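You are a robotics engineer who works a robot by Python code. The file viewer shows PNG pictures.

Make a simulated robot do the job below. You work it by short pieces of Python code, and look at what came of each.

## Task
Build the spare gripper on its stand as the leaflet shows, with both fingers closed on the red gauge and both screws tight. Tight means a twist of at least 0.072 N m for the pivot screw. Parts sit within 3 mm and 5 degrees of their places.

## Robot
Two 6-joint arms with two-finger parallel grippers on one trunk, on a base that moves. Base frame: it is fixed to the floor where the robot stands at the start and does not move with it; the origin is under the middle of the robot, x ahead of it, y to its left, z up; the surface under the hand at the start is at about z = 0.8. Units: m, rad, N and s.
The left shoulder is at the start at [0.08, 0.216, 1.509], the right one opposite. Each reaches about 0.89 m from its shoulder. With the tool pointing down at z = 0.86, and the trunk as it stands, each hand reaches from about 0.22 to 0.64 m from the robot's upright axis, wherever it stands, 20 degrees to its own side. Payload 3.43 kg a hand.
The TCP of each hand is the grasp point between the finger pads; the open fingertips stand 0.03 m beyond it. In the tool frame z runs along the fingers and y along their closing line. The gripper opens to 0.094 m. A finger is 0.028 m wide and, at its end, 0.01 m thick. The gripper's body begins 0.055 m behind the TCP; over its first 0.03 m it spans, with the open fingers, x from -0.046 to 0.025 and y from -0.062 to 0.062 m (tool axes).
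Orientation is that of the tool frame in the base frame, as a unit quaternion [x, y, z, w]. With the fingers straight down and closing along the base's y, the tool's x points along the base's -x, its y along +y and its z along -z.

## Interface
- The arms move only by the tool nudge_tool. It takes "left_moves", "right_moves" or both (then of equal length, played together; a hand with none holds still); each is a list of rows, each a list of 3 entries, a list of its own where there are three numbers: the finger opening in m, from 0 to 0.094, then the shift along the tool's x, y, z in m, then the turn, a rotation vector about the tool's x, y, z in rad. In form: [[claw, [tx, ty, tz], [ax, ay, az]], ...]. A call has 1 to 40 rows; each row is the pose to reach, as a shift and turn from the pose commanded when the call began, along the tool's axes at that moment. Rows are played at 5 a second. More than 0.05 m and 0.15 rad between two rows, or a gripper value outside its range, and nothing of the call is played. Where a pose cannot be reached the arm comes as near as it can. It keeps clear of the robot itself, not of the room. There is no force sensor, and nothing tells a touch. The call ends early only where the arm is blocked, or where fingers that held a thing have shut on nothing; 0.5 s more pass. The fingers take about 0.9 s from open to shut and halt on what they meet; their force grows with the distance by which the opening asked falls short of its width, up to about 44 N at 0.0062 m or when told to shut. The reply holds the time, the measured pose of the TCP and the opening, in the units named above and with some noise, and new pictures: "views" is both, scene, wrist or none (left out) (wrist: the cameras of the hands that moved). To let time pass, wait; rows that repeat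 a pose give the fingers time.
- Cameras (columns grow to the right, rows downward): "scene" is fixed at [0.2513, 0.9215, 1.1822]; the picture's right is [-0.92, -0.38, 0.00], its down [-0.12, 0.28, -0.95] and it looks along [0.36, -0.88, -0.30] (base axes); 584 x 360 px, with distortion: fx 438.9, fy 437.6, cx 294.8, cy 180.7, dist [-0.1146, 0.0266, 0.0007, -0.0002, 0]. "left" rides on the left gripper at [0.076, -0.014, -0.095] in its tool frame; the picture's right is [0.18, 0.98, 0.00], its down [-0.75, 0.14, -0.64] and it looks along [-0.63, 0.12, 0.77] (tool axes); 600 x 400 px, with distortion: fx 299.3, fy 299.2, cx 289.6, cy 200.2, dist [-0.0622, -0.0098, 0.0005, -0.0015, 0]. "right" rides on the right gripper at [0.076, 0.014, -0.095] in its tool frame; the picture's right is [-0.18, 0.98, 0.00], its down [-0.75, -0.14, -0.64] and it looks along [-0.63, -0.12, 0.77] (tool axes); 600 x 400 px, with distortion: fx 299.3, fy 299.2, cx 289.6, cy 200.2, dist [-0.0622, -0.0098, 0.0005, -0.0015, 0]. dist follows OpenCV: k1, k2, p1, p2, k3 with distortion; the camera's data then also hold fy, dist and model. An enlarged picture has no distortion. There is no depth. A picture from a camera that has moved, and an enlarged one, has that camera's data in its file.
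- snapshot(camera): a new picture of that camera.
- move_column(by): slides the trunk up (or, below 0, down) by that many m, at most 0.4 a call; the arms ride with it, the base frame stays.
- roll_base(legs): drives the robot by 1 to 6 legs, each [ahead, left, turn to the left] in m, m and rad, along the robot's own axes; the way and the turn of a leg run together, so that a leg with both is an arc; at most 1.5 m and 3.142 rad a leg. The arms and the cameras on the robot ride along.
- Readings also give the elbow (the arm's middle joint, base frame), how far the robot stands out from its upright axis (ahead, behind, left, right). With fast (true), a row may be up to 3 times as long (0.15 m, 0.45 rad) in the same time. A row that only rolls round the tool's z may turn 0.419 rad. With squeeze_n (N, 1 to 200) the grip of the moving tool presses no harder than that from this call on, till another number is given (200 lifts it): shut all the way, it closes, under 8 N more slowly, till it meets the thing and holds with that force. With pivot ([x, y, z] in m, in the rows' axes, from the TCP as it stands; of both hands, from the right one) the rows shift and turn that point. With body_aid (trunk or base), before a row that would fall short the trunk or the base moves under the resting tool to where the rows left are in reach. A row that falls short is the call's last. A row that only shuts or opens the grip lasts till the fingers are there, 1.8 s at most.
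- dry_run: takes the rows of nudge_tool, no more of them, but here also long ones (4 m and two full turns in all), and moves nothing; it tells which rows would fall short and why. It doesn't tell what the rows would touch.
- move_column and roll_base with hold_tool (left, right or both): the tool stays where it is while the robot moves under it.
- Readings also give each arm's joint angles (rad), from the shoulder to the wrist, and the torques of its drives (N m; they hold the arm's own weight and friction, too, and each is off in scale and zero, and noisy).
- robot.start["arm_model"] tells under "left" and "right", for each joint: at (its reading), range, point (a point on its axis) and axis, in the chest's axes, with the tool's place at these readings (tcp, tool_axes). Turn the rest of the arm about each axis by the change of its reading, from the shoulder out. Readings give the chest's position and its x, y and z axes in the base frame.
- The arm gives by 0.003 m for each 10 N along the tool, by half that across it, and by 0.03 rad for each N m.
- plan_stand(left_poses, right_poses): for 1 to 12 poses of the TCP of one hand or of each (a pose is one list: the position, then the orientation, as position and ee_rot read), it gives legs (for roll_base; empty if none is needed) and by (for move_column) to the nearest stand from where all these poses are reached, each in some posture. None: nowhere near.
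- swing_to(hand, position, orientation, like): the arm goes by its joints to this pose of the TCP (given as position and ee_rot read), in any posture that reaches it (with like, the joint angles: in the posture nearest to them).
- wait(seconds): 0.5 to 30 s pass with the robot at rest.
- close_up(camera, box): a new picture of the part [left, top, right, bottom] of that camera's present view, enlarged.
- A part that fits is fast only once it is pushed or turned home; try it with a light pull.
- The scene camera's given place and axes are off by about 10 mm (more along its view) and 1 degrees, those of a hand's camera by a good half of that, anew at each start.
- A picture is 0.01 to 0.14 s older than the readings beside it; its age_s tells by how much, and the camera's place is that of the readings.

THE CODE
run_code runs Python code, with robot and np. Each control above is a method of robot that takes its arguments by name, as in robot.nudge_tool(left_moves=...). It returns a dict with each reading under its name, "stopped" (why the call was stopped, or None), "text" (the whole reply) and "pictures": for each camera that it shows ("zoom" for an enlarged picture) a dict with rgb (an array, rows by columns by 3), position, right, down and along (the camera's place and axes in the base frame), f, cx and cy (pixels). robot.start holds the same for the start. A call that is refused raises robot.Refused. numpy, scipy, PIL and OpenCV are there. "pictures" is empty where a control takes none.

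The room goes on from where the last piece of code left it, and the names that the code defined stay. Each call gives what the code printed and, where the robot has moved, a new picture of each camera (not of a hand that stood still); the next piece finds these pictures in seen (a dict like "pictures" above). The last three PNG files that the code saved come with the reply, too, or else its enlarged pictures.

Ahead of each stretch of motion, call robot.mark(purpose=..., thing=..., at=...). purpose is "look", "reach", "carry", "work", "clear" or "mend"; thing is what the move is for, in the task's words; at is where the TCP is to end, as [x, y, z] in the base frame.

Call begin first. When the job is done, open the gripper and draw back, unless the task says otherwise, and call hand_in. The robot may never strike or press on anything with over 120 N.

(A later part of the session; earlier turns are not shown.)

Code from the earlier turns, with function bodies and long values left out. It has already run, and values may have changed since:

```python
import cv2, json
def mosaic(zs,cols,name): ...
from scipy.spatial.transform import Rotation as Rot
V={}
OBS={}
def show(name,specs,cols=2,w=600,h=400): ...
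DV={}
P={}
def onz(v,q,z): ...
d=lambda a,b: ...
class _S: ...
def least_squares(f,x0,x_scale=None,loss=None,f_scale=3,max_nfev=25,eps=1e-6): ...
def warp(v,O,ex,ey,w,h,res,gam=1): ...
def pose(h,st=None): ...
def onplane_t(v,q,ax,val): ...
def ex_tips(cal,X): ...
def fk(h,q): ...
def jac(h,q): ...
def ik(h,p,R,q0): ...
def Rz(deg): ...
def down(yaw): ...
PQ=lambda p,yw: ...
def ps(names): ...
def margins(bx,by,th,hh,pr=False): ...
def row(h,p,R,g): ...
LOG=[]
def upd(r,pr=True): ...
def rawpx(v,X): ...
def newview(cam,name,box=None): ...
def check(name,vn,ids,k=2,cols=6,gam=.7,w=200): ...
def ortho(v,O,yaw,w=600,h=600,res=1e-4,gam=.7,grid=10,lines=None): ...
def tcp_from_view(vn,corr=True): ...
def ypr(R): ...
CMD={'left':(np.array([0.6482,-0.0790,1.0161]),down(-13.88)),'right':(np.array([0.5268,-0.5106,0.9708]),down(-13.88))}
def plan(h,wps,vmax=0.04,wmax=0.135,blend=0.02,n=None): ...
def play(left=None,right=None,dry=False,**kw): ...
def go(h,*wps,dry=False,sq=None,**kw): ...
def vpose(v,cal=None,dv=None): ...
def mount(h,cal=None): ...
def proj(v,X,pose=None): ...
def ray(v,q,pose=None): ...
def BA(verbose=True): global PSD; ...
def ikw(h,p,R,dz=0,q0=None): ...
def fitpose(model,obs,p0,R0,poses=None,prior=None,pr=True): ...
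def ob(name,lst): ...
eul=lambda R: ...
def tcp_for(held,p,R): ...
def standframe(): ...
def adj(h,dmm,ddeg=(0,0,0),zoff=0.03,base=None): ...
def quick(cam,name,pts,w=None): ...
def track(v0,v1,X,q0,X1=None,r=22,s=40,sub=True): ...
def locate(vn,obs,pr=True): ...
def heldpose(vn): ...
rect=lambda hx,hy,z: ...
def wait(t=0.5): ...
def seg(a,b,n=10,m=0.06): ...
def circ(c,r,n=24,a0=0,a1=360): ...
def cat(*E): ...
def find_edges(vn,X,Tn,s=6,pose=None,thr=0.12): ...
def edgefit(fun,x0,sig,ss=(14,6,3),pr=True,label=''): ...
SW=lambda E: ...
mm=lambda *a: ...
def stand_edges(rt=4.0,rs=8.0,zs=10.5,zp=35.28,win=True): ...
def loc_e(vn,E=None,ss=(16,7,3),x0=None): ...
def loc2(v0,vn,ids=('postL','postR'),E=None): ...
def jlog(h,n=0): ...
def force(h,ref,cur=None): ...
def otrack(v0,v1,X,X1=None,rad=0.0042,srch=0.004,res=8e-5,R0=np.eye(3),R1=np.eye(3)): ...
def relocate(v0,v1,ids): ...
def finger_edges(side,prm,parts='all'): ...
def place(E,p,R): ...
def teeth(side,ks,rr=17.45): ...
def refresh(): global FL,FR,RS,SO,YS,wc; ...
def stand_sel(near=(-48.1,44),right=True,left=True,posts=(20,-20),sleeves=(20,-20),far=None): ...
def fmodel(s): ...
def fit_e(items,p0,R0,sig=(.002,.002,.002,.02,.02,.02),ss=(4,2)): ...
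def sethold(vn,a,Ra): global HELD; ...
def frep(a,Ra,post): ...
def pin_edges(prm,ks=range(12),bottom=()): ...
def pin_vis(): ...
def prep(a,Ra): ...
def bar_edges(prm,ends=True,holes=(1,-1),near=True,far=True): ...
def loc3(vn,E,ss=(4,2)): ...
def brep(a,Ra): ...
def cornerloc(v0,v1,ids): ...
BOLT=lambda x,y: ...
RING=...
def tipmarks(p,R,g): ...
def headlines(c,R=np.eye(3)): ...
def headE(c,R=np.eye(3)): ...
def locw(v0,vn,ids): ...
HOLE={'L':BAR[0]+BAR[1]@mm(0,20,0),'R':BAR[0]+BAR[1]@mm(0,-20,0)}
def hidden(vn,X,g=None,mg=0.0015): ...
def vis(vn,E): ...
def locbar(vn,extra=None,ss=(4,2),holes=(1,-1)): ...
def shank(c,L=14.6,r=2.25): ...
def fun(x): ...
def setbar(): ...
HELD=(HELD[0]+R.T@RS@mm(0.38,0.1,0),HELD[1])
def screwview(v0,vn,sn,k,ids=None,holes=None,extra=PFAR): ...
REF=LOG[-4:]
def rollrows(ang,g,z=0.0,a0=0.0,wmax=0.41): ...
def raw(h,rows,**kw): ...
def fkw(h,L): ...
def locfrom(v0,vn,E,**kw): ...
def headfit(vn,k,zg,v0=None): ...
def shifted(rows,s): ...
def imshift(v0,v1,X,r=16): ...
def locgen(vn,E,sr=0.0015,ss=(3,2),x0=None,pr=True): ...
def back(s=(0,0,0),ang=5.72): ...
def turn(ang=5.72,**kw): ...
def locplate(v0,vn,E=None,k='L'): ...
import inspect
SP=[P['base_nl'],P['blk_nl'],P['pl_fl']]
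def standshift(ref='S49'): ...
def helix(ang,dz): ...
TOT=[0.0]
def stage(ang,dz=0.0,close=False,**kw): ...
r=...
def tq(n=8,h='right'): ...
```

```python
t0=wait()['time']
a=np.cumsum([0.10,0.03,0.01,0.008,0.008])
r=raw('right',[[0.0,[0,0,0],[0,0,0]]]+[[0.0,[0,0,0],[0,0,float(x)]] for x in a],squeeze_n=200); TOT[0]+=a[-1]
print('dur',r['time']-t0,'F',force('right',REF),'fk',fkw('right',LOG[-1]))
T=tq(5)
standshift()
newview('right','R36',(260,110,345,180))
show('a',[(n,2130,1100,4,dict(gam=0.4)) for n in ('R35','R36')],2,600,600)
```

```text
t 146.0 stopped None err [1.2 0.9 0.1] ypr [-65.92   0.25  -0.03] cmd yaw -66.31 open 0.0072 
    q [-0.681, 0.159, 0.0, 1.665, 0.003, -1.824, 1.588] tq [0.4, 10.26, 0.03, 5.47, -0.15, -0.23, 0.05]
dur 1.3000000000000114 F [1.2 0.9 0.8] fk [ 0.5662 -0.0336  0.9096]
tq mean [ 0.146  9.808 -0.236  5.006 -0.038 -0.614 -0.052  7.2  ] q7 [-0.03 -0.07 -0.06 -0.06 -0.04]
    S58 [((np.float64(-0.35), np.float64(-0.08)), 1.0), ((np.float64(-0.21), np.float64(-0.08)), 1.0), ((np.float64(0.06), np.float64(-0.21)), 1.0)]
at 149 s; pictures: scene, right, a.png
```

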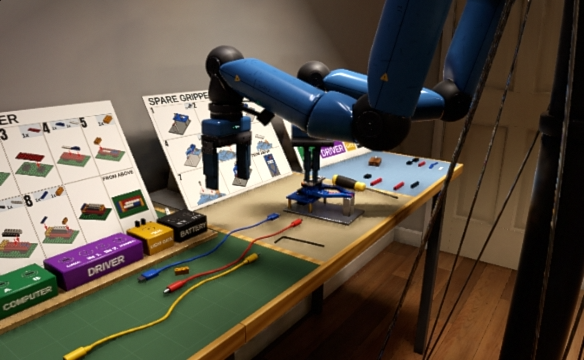

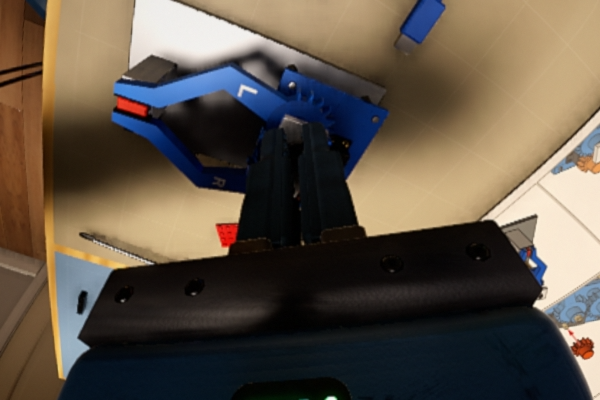

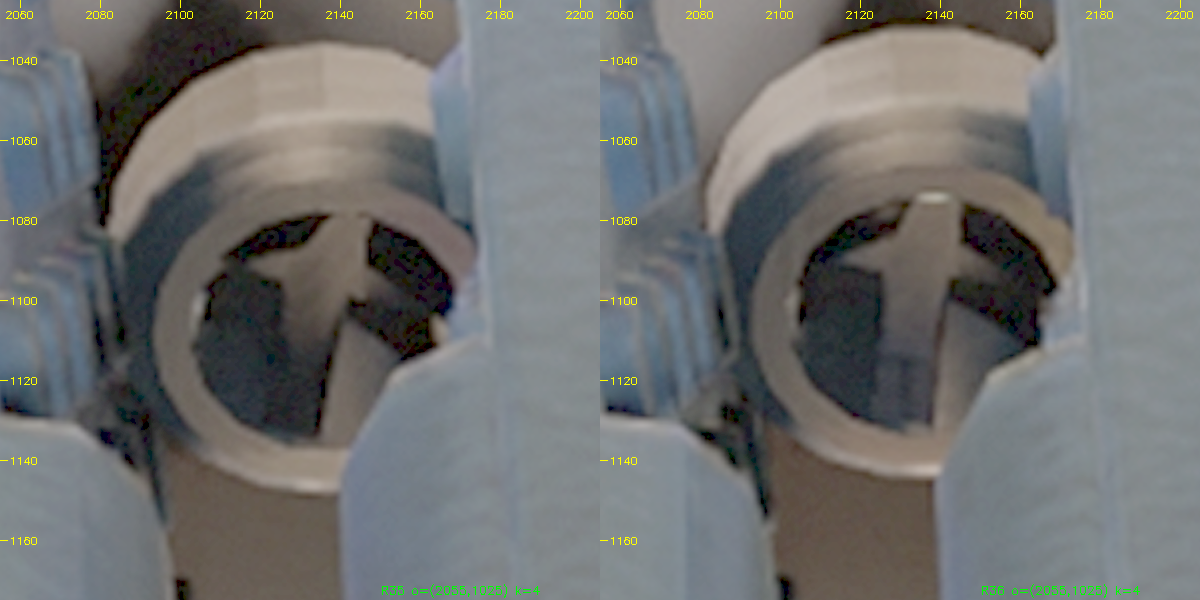

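```python
def creep(n=6,step=0.015,k=3):
    o=[]
    for i in range(n):
        rows=[[0.0,[0,0,0],[0,0,step*(j+1)]] for j in range(k)]
        r=robot.nudge_tool(right_moves=rows); upd(r,False)
        p0,R0=CMD['right']; CMD['right']=(p0,R0@Rot.from_rotvec(rows[-1][2]).as_matrix()); LOG[-1]['cmd']=dict(CMD); TOT[0]+=step*k
        o.append(r['right_joint torques'][6])
        print(r['time'],r['stopped'],'lag %.2f'%(ypr(pose('right')[1])[0]-ypr(CMD['right'][1])[0]),r['right_opening'],r['right_joint torques'],r['right_joint angles'][6])
    print('mean q7 torque',np.mean(o).round(3)); return o
o=creep()
standshift()
newview('right','R37',(260,110,345,180))
show('a',[(n,2130,1100,4,dict(gam=0.4)) for n in ('R36','R37')],2,600,600)
```

```text
149.5 None lag -0.18 0.0072 [0.26, 10.14, -0.1, 5.54, -0.13, -0.37, 0.02] 1.644
150.3 None lag 0.11 0.0073 [0.28, 10.89, -0.15, 5.65, -0.16, -0.07, -0.03] 1.684
151.1 None lag 0.31 0.0073 [0.26, 11.71, -0.16, 5.49, -0.05, 0.03, -0.04] 1.728
152.0 None lag 0.18 0.0073 [0.29, 11.99, -0.17, 5.31, -0.05, 0.05, -0.03] 1.773
152.7 None lag 0.32 0.0073 [1.29, 11.91, -0.13, 5.27, -0.2, 0.02, -0.02] 1.815
153.6 None lag 0.13 0.0073 [-1.14, 11.98, -0.27, 5.29, 0.45, 0.05, -0.01] 1.866
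mean q7 torque -0.018
    S59 [((np.float64(-0.34), np.float64(-0.09)), 1.0), ((np.float64(-0.17), np.float64(-0.09)), 1.0), ((np.float64(0.04), np.float64(-0.22)), 1.0)]
at 154 s; pictures: scene, right, a.png
```

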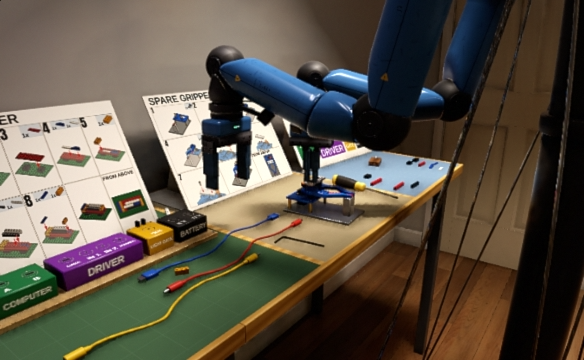

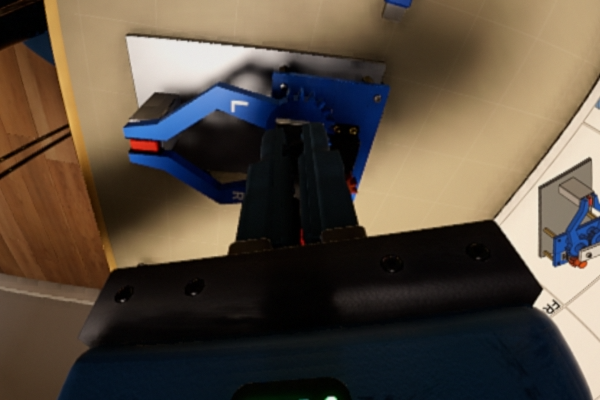

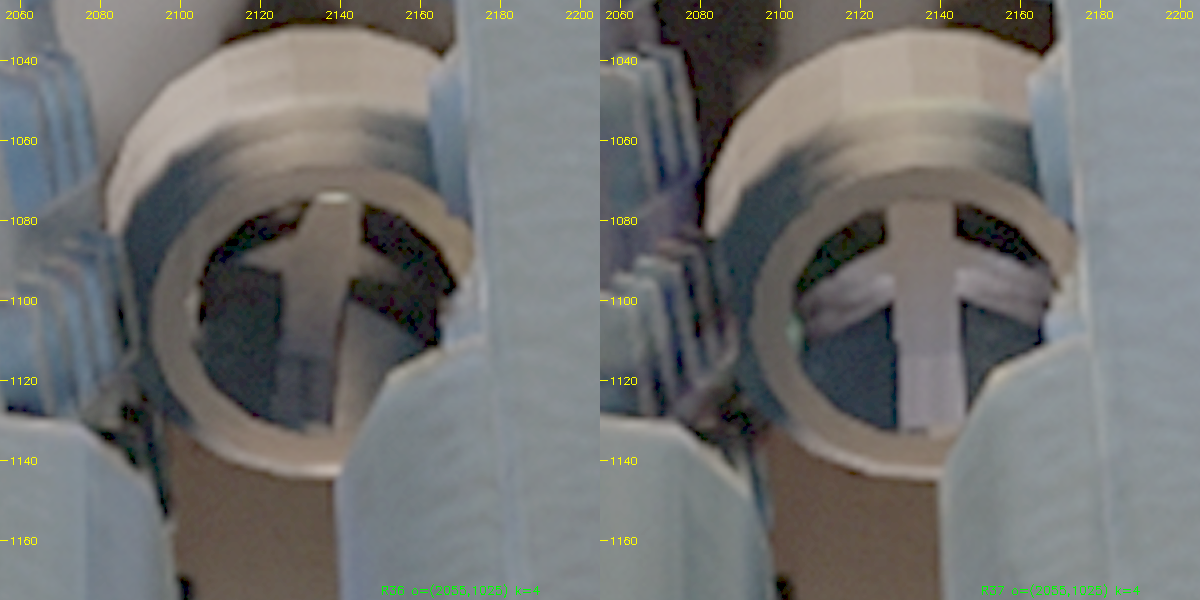

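```python
print(RING)
def headortho(vn,q,zt=0.0290,gam=.4):
    p,R=tcp_from_view(vn); c=onz(vn,np.array(q,float),(p+R[:,2]*zt)[2])
    x,M=edgefit(lambda x:[(vn,None,*headE(c+np.array([x[0],x[1],0])))],np.zeros(2),[.0005,.0005],ss=(4,2),label='head'); c=c+[x[0],x[1],0]
    t=np.linspace(0,2*np.pi,50); L=[c+r*np.c_[np.cos(t),np.sin(t),0*t] for r in RING[1:]]
    for a in range(0,360,10):
        u=np.array([np.cos(np.radians(a)),np.sin(np.radians(a)),0]); L.append([c+u*0.0037,c+u*(0.0046 if a%30==0 else 0.0041)])
    return ortho(vn,c,0,500,500,2e-5,gam,1,L)
mosaic([headortho('R34',(2135,1091)),headortho('R35',(2135,1109)),headortho('R36',(2134,1105)),headortho('R37',(2135,1105))],2,'a.png')
```

```text
[0.0036 0.0029]
head edges 48 med 0.41 in 0.96 x [-0.19 -0.15] sd [0.01 0.01]
head edges 42 med 0.59 in 0.71 x [0.13 0.14] sd [0.02 0.02]
head edges 45 med 0.67 in 0.69 x [0.17 0.1 ] sd [0.02 0.02]
head edges 46 med 0.47 in 0.67 x [0.14 0.01] sd [0.01 0.02]
at 154 s; pictures: a.png
```

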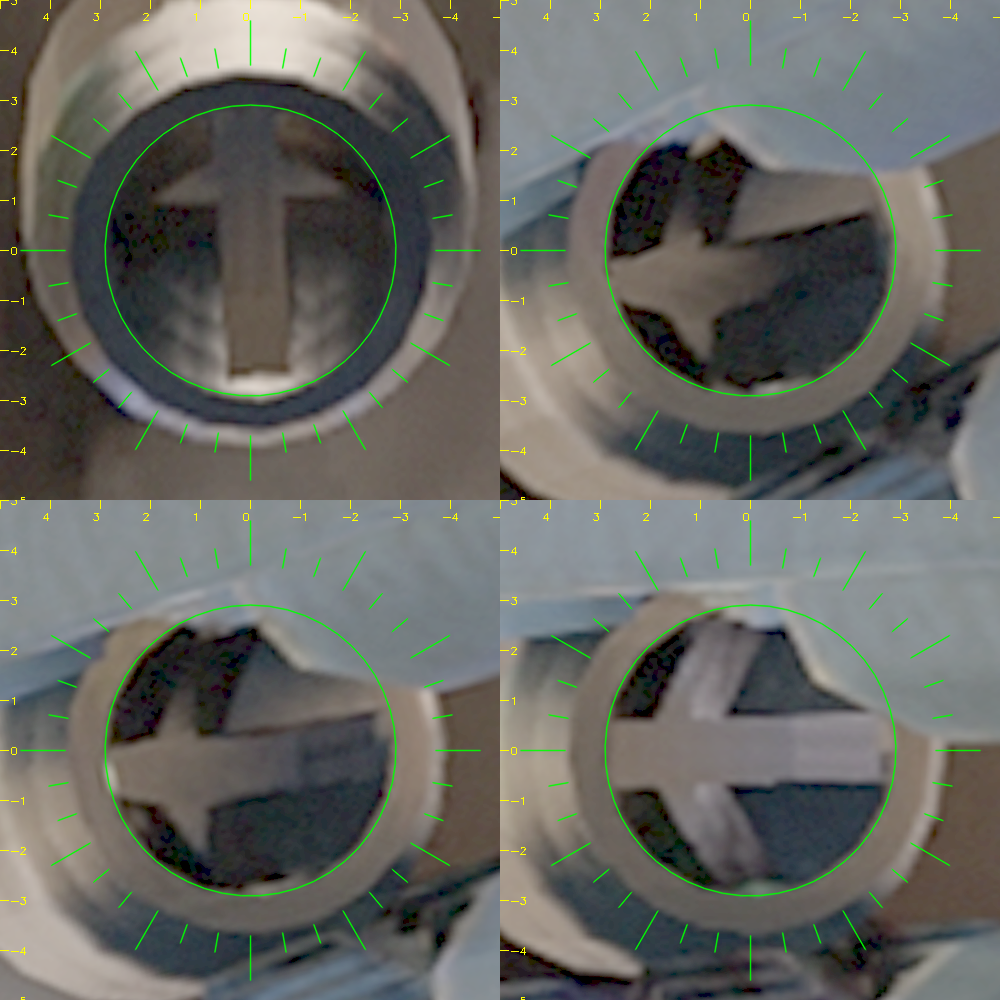

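```python
robot.mark(purpose='work',thing='first screw',at=[float(x) for x in CMD['right'][0]])
def press(dz,name):
    r=raw('right',[[0.0,[0,0,dz],[0,0,0]]]); f=fkw('right',LOG[-1]); print('   F',force('right',REF),'fk',f,'defl mm',round((f[2]-CMD['right'][0][2])*1e3,2))
    v=newview('right',name); v.tile(297,152,None); return r
print(fkw('right',LOG[-1]))
r=press(0.006,'R38')
show('a',[(n,2130,1100,4,dict(gam=0.4)) for n in ('R37','R38')],2,600,600)
```

```text
[ 0.5664 -0.0334  0.9092]
t 154.1 stopped None err [1.1 1.2 6. ] ypr [-81.73  -0.17   0.15] cmd yaw -81.78 open 0.0073 
    q [-0.684, 0.164, 0.0, 1.655, -0.003, -1.82, 1.866] tq [-0.63, 7.98, -0.12, 2.53, 0.44, 0.28, -0.13]
   F [ 0.7 -2.9 10.3] fk [ 0.5678 -0.0328  0.9084] defl mm 4.92
at 154 s; pictures: scene, a.png
```

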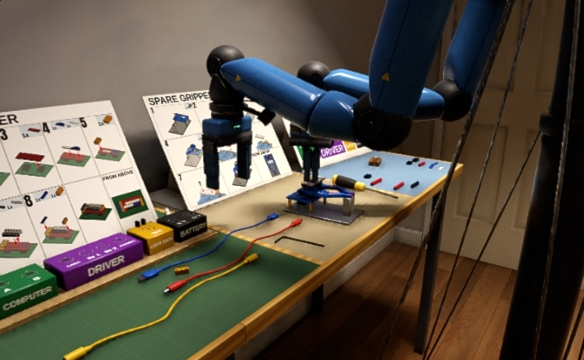

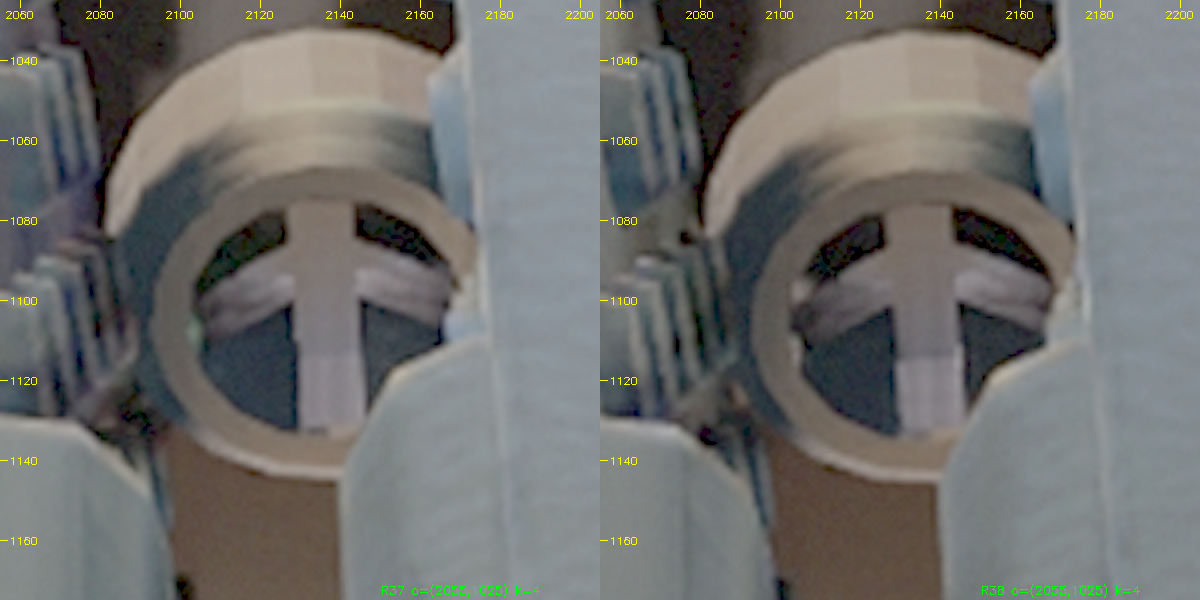

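```python
r=press(0.005,'R39')
quick('scene','S61',[HOLE['L']])
show('a',[(n,2130,1100,4,dict(gam=0.4)) for n in ('R37','R39')]+[(n,2128,1256,5,dict(gam=0.5)) for n in ('S59','S61')],2,600,500)
```

```text
t 154.6 stopped None err [ 0.7  0.4 11.5] ypr [-81.73  -0.19   0.31] cmd yaw -81.78 open 0.0073 
    q [-0.682, 0.166, 0.0, 1.651, -0.003, -1.815, 1.866] tq [-0.44, 5.08, -0.29, -0.42, 0.38, 0.73, -0.1]
   F [-1.4 -3.9 20.3] fk [ 0.5694 -0.0329  0.908 ] defl mm 9.48
at 155 s; pictures: scene, a.png
```

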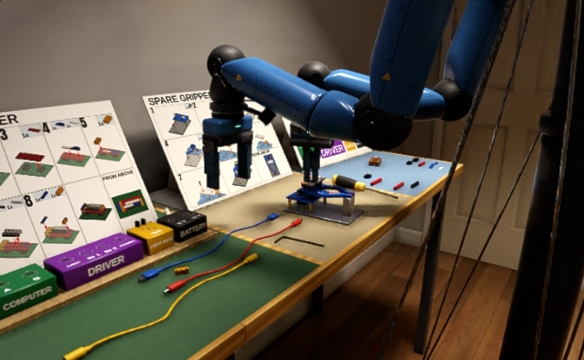

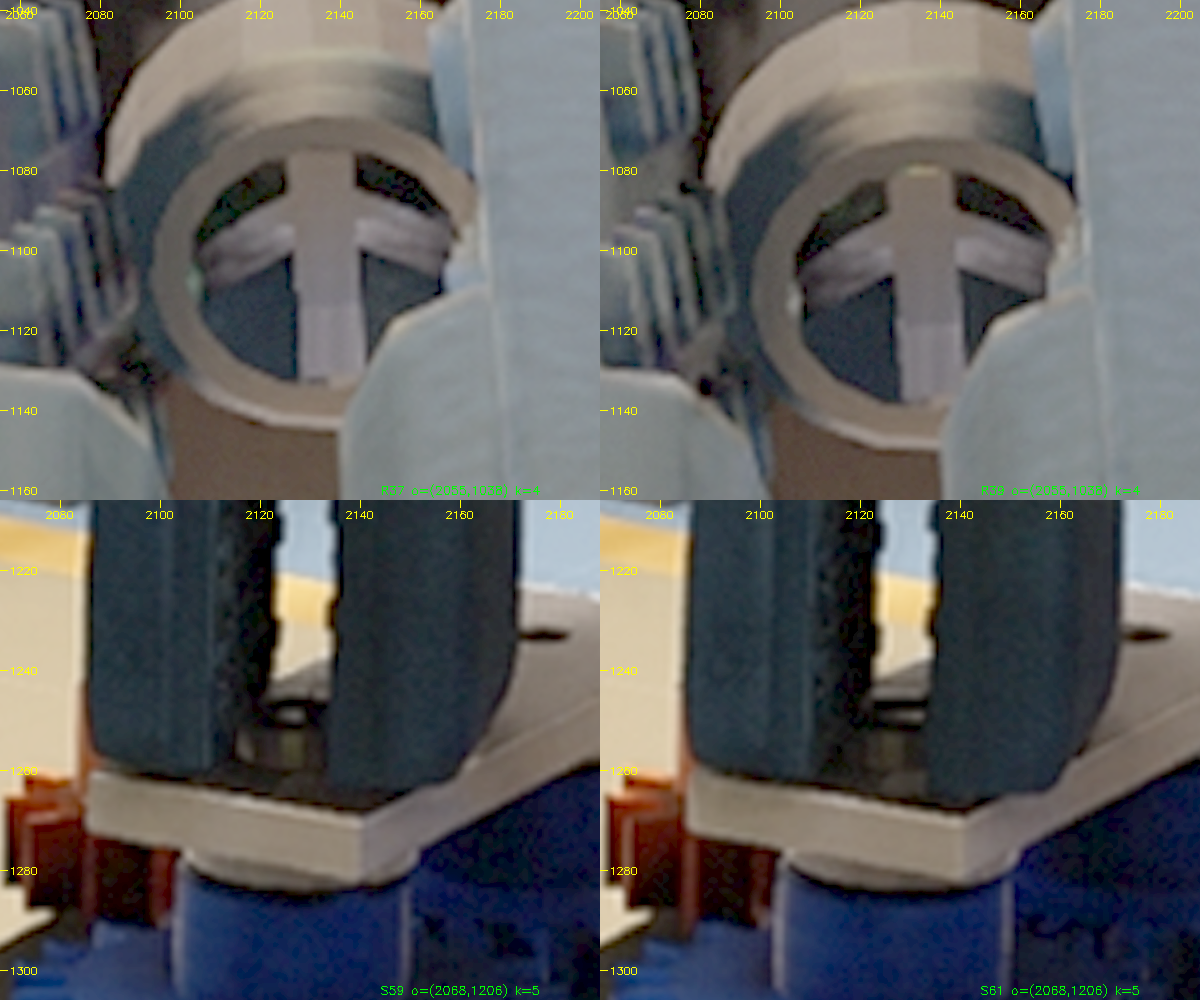

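```python
def hshift(a,b,c=(2130,1100),r=22,s=14):
    g=lambda n,r:(cv2.cvtColor(V[n].img[c[1]-r:c[1]+r,c[0]-r:c[0]+r],cv2.COLOR_RGB2GRAY).astype(np.float32)/255)**.5
    A=cv2.resize(g(a,r),None,fx=5,fy=5,interpolation=cv2.INTER_CUBIC);B=cv2.resize(g(b,r+s),None,fx=5,fy=5,interpolation=cv2.INTER_CUBIC)
    M=cv2.matchTemplate(B,A,cv2.TM_CCOEFF_NORMED); _,m,_,l=cv2.minMaxLoc(M); return np.array(l)/5-s,round(m,2)
r=wait(); print(force('right',REF),fkw('right',LOG[-1]),r['right_joint torques'])
v=newview('right','R40'); v.tile(297,152,None); quick('scene','S62',[HOLE['L']])
for n in ('R38','R39','R40'): print(n,V[n].st['time'],hshift('R37',n))
for n in ('S61','S62'): print(n,'finger',hshift('S59',n,(2098,1190),12,6),'head',hshift('S59',n,(2128,1249),5,4),'bar',hshift('S59',n,(2135,1280),10,6))
show('a',[(n,2130,1100,4,dict(gam=0.4)) for n in ('R39','R40')]+[(n,2128,1256,5,dict(gam=0.5)) for n in ('S61','S62')],2,600,500)
```

```text
[-2.4 -4.4 21.5] [ 0.5686 -0.0333  0.908 ] [-0.39, 5.26, -0.3, -0.7, 0.35, 0.98, -0.11]
R38 154.1 (array([0. , 0.8]), 0.97)
R39 154.6 (array([0. , 5.2]), 0.96)
R40 155.1 (array([0. , 5.6]), 0.97)
S61 finger (array([-0.2,  0.2]), 0.96) head (array([3.2, 0.2]), 0.79) bar (array([ 1. , -0.2]), 0.99)
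S62 finger (array([-0.2,  0.6]), 0.95) head (array([3.2, 0.2]), 0.79) bar (array([ 1. , -0.2]), 0.99)
at 155 s; pictures: scene, a.png
```

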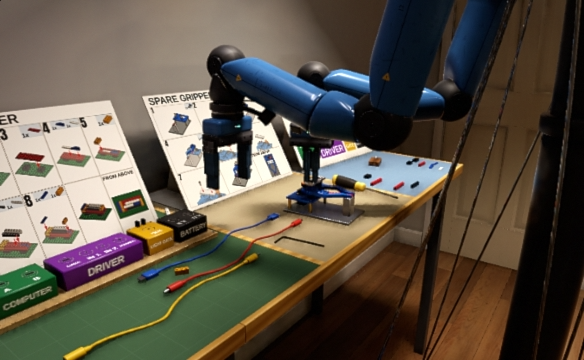

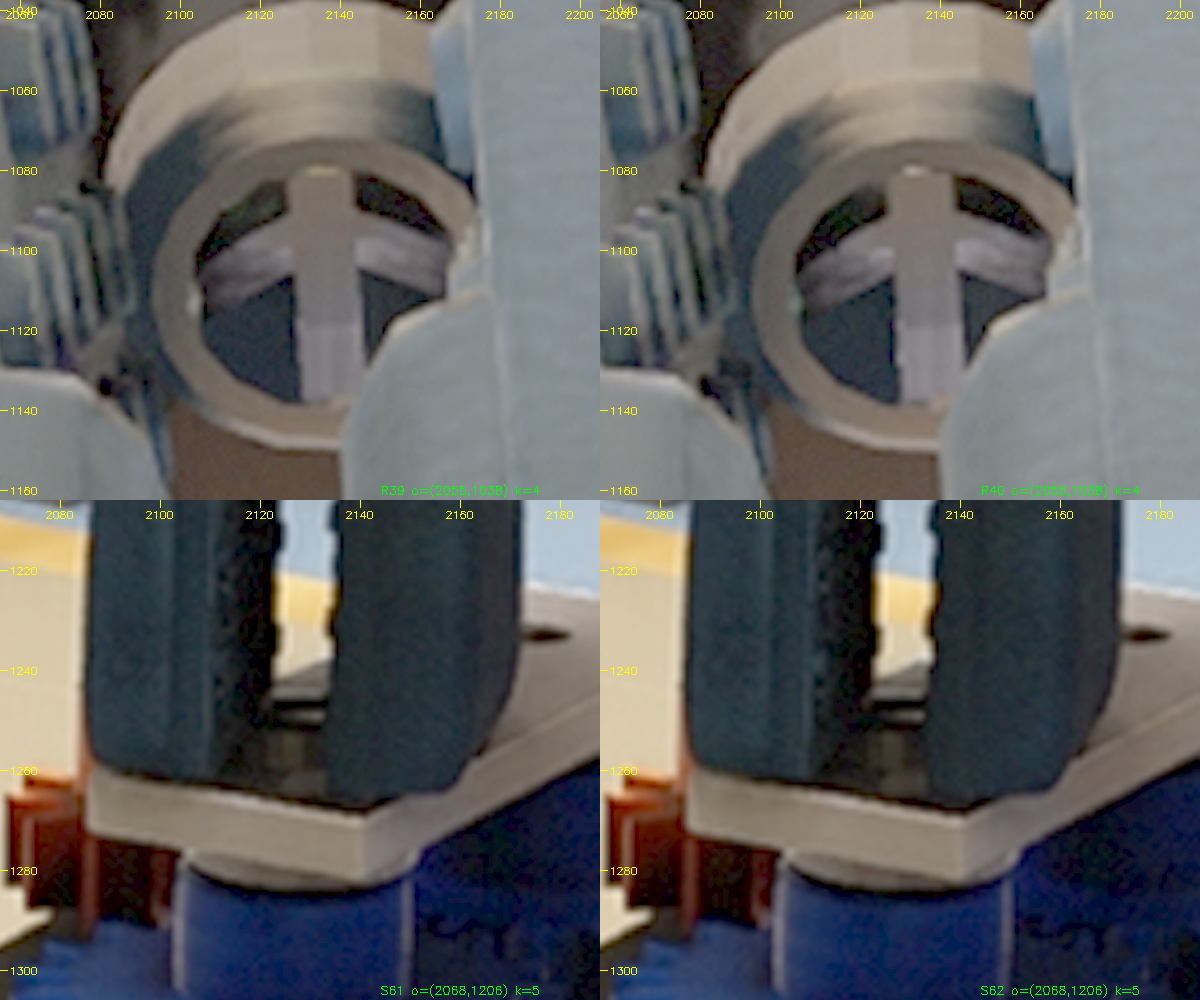

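```python
for l in LOG:
    if 60<l['time']<112 and 'cmd' in l:
        c=l['cmd']['right']; print(l['time'],c[0].round(4),ypr(c[1]).round(1),l['right_position'],l['right_opening'],l['right_joint angles'],fkw('right',l))
for n in ('R15','R16','R17','R18','R19','R20','R21','R22','R23','R24','R25'): print(n,V[n].st['time'],V[n].tiles,(DV.get(n,np.zeros(6))*1e3).round(1))
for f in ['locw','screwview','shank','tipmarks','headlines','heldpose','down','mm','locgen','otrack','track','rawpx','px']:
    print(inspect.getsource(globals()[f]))
print(HELD)
```

```text
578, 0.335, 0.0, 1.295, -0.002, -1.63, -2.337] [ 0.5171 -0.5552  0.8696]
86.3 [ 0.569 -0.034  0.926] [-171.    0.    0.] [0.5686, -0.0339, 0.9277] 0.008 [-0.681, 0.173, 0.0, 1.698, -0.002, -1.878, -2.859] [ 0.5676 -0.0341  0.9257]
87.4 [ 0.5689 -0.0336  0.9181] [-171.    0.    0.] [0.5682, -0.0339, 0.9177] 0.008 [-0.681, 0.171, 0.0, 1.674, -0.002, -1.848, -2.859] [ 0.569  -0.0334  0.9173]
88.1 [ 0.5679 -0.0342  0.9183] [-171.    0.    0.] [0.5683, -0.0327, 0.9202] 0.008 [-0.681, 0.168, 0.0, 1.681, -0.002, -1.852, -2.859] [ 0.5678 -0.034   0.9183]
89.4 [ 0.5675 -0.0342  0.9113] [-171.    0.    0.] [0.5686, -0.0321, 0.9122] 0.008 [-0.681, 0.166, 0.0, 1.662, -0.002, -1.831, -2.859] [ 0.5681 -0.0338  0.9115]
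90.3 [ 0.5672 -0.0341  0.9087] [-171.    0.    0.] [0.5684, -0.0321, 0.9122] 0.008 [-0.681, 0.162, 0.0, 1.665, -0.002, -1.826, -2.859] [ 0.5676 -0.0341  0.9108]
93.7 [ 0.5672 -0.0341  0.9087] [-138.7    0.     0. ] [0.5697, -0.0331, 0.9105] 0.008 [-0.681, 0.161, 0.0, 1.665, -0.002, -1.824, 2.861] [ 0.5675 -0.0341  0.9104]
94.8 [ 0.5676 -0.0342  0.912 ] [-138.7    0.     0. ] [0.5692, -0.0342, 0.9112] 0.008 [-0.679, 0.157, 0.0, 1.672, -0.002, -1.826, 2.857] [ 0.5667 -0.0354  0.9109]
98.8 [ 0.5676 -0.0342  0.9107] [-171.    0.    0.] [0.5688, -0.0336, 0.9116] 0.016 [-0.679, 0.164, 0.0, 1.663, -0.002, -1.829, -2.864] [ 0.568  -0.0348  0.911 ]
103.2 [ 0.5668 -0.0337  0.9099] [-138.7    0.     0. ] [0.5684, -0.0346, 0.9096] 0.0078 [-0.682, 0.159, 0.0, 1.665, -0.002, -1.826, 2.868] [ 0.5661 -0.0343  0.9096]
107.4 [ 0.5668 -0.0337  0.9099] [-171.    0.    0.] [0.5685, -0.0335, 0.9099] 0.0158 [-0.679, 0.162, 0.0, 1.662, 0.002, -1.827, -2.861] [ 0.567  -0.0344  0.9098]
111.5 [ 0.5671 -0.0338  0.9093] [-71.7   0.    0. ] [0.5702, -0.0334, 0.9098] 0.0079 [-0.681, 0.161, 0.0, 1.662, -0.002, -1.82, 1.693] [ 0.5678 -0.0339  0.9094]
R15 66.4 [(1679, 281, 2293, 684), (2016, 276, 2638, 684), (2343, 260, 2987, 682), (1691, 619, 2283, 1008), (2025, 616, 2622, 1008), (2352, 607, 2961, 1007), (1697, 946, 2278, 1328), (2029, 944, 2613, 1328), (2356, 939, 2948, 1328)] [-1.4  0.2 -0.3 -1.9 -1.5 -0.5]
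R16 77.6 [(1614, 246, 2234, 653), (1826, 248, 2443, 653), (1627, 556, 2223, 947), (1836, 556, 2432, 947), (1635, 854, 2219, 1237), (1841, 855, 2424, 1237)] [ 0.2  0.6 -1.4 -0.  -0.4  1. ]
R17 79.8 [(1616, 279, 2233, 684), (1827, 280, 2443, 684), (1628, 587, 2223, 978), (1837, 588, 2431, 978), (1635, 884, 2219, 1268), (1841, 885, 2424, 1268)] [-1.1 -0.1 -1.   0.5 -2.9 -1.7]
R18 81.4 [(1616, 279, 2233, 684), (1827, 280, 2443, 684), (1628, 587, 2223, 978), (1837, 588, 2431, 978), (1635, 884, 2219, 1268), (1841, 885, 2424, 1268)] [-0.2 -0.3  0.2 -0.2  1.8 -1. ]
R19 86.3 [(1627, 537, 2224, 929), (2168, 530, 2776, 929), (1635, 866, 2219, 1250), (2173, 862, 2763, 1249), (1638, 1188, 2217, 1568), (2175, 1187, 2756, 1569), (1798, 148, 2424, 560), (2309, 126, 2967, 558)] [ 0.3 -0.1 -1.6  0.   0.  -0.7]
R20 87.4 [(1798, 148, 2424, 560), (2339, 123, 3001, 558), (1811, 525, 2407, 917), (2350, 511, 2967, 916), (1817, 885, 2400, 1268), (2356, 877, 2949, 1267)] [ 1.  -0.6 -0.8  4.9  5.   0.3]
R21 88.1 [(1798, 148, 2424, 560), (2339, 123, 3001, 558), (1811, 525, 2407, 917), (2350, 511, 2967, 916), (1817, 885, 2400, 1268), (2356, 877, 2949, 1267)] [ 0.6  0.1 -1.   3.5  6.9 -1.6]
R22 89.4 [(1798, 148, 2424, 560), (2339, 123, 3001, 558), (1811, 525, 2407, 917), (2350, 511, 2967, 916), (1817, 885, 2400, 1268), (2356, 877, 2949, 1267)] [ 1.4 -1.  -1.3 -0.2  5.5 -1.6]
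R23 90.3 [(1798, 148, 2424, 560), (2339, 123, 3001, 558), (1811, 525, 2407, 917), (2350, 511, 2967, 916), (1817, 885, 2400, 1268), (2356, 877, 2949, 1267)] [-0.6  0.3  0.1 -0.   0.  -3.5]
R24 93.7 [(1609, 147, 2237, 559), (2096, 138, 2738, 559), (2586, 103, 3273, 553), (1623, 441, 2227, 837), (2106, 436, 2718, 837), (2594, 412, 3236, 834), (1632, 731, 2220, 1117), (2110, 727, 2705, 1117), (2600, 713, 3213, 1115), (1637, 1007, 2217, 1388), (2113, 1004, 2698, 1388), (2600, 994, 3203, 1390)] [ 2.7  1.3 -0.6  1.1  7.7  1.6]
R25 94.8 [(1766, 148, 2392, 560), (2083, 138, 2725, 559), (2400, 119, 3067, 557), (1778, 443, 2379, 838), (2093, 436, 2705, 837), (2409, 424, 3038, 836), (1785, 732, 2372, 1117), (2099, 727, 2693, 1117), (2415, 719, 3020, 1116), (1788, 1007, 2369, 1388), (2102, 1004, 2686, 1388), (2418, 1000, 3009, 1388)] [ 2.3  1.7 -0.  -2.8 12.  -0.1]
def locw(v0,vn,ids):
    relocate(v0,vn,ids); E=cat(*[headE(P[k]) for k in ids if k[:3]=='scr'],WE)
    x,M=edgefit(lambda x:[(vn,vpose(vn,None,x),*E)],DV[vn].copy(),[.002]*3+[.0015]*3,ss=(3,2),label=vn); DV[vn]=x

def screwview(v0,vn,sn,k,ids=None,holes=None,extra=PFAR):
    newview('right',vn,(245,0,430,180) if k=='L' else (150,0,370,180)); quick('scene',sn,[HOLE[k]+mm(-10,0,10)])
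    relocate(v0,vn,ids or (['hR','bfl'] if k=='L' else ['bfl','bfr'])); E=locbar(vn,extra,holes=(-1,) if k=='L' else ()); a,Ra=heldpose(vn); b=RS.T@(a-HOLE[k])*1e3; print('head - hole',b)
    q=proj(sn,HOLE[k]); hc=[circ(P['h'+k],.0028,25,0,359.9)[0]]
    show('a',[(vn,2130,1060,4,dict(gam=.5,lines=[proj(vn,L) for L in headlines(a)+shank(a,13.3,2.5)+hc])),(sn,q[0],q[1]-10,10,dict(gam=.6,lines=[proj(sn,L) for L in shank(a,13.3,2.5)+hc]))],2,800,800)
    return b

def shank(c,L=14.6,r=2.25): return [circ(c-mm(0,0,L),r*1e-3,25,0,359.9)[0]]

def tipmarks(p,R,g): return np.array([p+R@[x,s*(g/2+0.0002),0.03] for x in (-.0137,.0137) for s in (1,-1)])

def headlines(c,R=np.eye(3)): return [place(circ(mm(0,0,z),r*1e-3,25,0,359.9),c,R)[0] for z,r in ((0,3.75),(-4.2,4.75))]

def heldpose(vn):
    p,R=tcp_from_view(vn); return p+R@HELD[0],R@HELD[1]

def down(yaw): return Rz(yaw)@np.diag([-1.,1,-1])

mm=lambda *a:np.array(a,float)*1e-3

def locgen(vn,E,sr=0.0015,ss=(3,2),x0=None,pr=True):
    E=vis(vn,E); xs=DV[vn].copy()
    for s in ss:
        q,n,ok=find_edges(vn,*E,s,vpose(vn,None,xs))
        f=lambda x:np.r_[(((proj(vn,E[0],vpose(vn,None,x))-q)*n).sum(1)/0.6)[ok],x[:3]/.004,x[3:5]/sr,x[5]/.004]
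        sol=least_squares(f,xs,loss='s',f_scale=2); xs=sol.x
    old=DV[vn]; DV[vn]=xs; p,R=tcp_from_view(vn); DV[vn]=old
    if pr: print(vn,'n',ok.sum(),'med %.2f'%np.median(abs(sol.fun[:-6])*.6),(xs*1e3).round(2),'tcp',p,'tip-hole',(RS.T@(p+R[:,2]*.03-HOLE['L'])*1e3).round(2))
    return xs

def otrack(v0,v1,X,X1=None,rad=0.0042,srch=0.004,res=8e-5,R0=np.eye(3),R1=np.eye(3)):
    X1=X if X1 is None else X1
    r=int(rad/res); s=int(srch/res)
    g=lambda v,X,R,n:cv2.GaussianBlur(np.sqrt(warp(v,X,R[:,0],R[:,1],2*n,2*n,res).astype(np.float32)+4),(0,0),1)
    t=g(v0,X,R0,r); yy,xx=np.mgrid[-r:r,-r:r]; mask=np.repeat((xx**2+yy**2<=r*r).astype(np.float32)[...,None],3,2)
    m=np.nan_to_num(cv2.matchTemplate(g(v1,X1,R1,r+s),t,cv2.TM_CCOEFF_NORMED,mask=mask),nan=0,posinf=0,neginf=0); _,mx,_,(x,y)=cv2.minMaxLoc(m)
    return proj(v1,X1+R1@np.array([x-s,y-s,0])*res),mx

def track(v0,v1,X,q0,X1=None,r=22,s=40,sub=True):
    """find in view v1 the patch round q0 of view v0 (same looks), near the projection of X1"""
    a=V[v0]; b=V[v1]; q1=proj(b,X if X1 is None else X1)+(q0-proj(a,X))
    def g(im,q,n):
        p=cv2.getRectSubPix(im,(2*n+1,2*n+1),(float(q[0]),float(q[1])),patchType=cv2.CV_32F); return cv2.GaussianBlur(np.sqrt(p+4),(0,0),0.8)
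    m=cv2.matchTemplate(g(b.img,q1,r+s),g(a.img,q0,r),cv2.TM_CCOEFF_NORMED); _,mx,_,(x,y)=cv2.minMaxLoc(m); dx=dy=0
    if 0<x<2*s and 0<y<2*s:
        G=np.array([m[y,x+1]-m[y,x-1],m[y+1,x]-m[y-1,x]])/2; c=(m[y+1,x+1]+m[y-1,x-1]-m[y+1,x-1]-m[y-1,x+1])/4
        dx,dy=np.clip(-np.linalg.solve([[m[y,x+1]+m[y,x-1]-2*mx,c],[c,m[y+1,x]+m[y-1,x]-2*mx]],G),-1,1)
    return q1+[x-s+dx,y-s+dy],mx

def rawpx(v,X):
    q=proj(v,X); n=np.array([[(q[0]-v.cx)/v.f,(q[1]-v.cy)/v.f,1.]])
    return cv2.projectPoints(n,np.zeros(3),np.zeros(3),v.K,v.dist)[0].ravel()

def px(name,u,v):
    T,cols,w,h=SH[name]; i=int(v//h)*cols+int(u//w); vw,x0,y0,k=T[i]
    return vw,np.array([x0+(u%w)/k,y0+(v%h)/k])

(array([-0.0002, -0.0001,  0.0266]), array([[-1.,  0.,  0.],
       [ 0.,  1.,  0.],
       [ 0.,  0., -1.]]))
at 155 s; pictures: none, as the robot has not moved
```

```python
for l in LOG:
    if 66<l['time']<86 and 'cmd' in l:
        c=l['cmd']['right']; print(l['time'],c[0].round(4),ypr(c[1]).round(1),l['right_position'],l['right_opening'],l['right_joint angles'],fkw('right',l))
for n in ('R16','R17','R18'):
    p,R=tcp_from_view(n); print(n,p,(R.T@(P['scr1']-p)*1e3).round(2))
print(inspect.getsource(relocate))
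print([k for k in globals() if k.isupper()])
print({k:[v for v,q in o] if isinstance(o,list) else list(o) for k,o in OBS.items() if k[:2] in('wd','sc')} if isinstance(OBS,dict) else [(o[0],o[1]) for o in OBS if 'wd' in str(o[:2]) or 'scr' in str(o[:2])])
```

```text
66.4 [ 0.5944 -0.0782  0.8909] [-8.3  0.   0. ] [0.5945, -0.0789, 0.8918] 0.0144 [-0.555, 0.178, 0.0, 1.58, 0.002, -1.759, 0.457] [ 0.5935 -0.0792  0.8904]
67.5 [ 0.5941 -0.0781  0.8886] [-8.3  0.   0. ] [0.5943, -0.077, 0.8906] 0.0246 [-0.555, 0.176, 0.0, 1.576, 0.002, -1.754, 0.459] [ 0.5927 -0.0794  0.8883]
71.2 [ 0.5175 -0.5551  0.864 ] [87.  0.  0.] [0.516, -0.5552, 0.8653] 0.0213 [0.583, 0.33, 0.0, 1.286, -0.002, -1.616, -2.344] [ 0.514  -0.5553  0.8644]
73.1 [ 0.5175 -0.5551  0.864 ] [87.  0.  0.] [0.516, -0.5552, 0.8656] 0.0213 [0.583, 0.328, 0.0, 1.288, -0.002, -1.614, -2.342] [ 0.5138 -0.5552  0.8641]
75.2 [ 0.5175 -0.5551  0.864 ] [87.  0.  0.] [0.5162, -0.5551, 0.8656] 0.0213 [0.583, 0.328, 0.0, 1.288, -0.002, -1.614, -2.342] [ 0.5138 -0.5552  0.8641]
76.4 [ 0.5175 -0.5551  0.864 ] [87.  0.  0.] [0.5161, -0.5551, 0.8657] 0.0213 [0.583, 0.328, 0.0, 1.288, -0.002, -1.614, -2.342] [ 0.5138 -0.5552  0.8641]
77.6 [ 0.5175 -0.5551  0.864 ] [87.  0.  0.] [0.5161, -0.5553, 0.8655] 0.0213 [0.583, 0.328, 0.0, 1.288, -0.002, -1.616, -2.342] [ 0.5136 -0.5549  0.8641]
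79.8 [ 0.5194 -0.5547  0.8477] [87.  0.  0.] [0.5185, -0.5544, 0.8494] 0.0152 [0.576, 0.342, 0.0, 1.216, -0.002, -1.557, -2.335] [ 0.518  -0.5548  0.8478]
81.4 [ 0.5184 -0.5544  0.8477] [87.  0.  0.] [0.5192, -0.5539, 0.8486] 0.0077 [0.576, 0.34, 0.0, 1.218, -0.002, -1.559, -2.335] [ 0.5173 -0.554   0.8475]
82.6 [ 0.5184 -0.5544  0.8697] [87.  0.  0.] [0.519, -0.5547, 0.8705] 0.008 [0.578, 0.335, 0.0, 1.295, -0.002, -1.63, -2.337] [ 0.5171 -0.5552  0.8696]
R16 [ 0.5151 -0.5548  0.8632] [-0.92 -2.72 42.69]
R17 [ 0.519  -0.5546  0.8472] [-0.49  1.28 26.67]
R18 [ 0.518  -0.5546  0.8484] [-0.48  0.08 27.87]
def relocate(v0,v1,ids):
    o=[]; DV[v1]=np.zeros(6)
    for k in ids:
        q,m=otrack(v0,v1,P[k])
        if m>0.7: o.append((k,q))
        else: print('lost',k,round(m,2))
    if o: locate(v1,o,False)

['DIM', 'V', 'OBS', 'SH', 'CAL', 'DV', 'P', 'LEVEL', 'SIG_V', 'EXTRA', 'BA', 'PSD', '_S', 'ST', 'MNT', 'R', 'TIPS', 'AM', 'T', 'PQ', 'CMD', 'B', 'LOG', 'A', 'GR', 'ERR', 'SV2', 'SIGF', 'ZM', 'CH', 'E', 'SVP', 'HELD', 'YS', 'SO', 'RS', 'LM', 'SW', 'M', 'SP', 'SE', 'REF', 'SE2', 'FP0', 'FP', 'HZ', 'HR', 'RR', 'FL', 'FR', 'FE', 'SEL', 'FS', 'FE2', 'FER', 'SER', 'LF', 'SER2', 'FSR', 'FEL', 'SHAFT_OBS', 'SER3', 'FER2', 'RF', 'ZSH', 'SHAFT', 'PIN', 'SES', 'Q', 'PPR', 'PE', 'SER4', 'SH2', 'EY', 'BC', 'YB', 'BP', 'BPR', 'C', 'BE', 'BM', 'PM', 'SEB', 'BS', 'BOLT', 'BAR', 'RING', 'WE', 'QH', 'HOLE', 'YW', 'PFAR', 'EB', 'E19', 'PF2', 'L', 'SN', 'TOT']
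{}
at 155 s; pictures: none, as the robot has not moved
```

```python
p0,R0=CMD['right']
robot.mark(purpose='clear',thing='first screw',at=[float(p0[0]),float(p0[1]),0.9085])
raw('right',[[0.0,[0,0,-0.010],[0,0,0]],[0.018,[0,0,-0.010],[0,0,0]]])
p0,R0=CMD['right']; tgt=np.array([0.5215,-0.5904,0.859])
robot.mark(purpose='reach',thing='second screw',at=[0.5205,-0.5902,0.8477])
r=go('right',(p0+[0,0,0.026],R0,0.018),([0.545,-0.31,0.934],down(3),0.018),([tgt[0],tgt[1],0.90],down(87),0.018),(tgt,down(87),0.018),sq=22)
newview('right','R41',(215,20,400,175)); quick('scene','S63',SP+[HOLE['L']])
print([imshift('S49','S63',X) for X in SP])
show('a',[('R41',2200,800,0.8,dict(gam=.6,marks=[proj('R41',P[k]) for k in ('scr1','scr2','wd_nr','wd_fr','wd_nl','wd_fl')])),('S63',2150,1256,4,dict(gam=.6))],2,700,700)
```

```text
t 155.9 stopped None err [0.4 2.3 0.8] ypr [-81.73  -0.17   0.15] cmd yaw -81.78 open 0.0174 
    q [-0.688, 0.161, 0.0, 1.658, -0.003, -1.819, 1.869] tq [0.21, 10.97, -0.04, 5.35, 0.04, 0.05, -0.06]
t 161.4 rows 26 stopped None
  * right joints allow a turn about the tool's z of [5.236, -0.524]
  right cmd [ 0.5215 -0.5904  0.859 ] err mm [-0.9  0.2  0.2] ypr [86.92 -0.   -0.16] open 0.0174 
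    q [0.623, 0.428, 0.0, 1.117, 0.0, -1.543, -2.384] tq [-0.12, 16.08, -0.34, 6.15, -0.16, 0.11, -0.01]
[(array([-0.35, -0.08]), 1.0), (array([-0.07, -0.01]), 0.96), (array([-0.13,  0.19]), 0.95)]
at 161 s; pictures: scene, right, a.png
```

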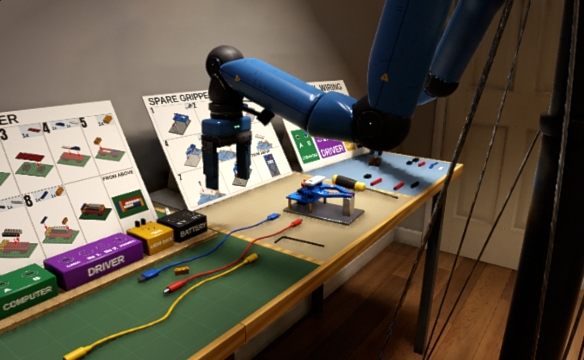

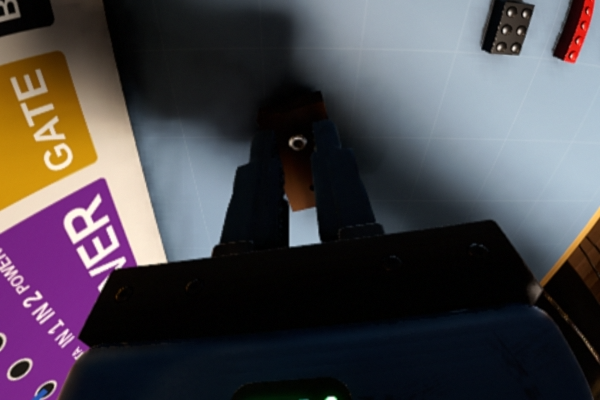

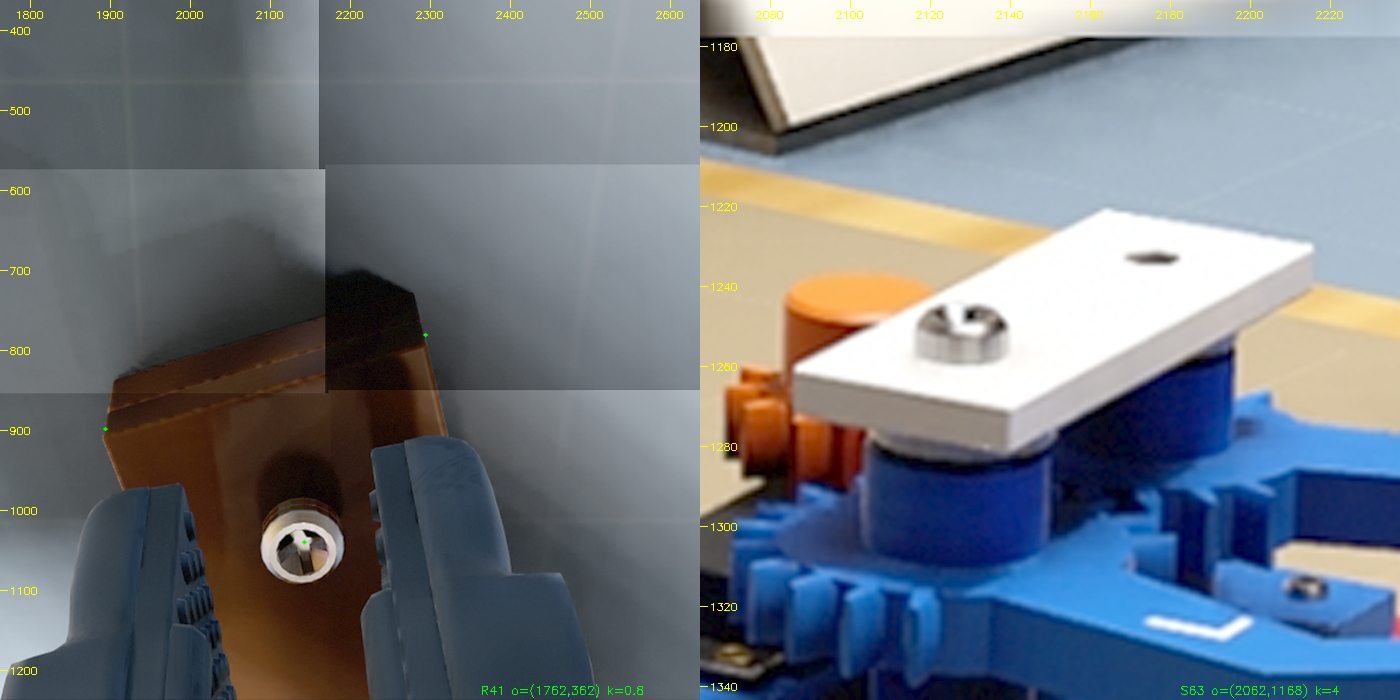

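```python
def headtool(vn,q,z):
    c=onz(vn,np.array(q,float),z)
    x,M=edgefit(lambda x:[(vn,None,*headE(c+np.array([x[0],x[1],0])))],np.zeros(2),[.001,.001],ss=(5,2),label='head'); c=c+[x[0],x[1],0]
    p,R=tcp_from_view(vn); print(vn,'head',c,'px',proj(vn,c).round(1),'tcp',p,'in tool',(R.T@(c-p)*1e3).round(2),'fk',fkw('right',V[vn].st)); return c
c=headtool('R41',(2139,1052),0.8205)
for n in ('R16','R17','R18'): headtool(n,proj(n,P['scr1']),0.8205)
show('a',[('R41',2140,1050,3,dict(gam=.6,lines=[proj('R41',L) for L in headlines(c)]))],1,700,700)
```

```text
head edges 48 med 0.38 in 0.96 x [-0.08  0.14] sd [0.01 0.01]
R41 head [ 0.5202 -0.5886  0.8205] px [2140.2 1053.1] tcp [ 0.5205 -0.5897  0.8593] in tool [-1.06  0.37 38.83] fk [ 0.5194 -0.5902  0.8583]
head edges 47 med 0.43 in 0.96 x [0.02 0.01] sd [0.01 0.01]
R16 head [ 0.5179 -0.5541  0.8205] px [2104.7 1036.6] tcp [ 0.5151 -0.5548  0.8632] in tool [-0.95 -2.75 42.73] fk [ 0.5136 -0.5549  0.8641]
head edges 48 med 0.57 in 0.85 x [0.   0.02] sd [0.01 0.01]
R17 head [ 0.5178 -0.5541  0.8205] px [2154.  1117.6] tcp [ 0.519  -0.5546  0.8472] in tool [-0.53  1.28 26.71] fk [ 0.518  -0.5548  0.8478]
head edges 42 med 0.39 in 0.81 x [0.3  0.56] sd [0.01 0.02]
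R18 head [ 0.5181 -0.5535  0.8205] px [2137.2 1118.7] tcp [ 0.518  -0.5546  0.8484] in tool [-1.08 -0.2  27.9 ] fk [ 0.5173 -0.554   0.8475]
at 161 s; pictures: a.png
```

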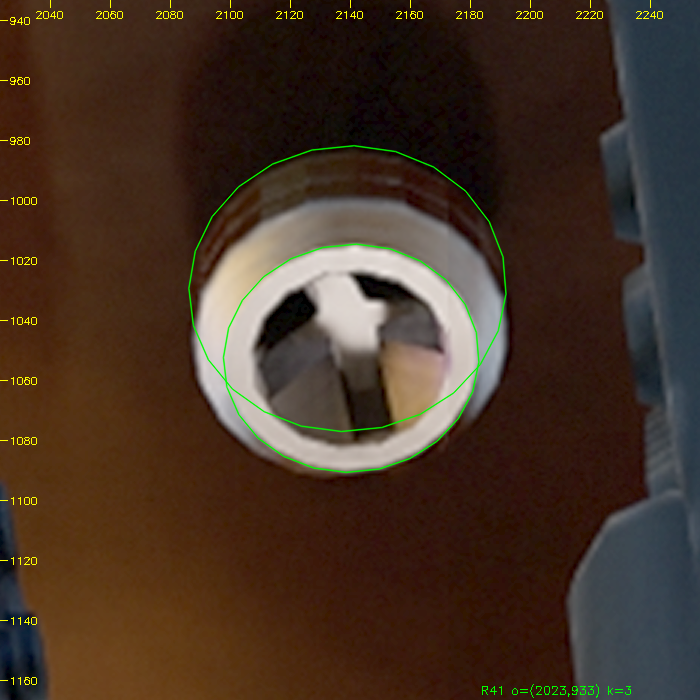

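```python
r=go('right',([0.5206,-0.5903,0.8479],down(87),0.018),n=2)
newview('right','R42',(250,80,345,175))
c=headtool('R42',(2138,1118),0.8205)
show('a',[(n,2140,1100,3,dict(gam=.6)) for n in ('R17','R42')],2,600,600)
```

```text
t 162.3 rows 2 stopped None
  * right joints allow a turn about the tool's z of [5.236, -0.524]
  right cmd [ 0.5206 -0.5903  0.8479] err mm [0.7 0.7 1.4] ypr [86.84 -0.   -0.16] open 0.0174 
    q [0.623, 0.433, 0.0, 1.08, 0.0, -1.51, -2.382] tq [0.83, 15.59, -0.24, 5.53, -0.12, -0.04, -0.09]
head edges 46 med 1.79 in 0.39 x [-0.21 -0.29] sd [0.02 0.02]
R42 head [ 0.521  -0.5882  0.8205] px [2139.7 1114.5] tcp [ 0.521  -0.5892  0.8489] in tool [-1.    0.04 28.37] fk [ 0.5195 -0.5903  0.8491]
at 162 s; pictures: scene, right, a.png
```

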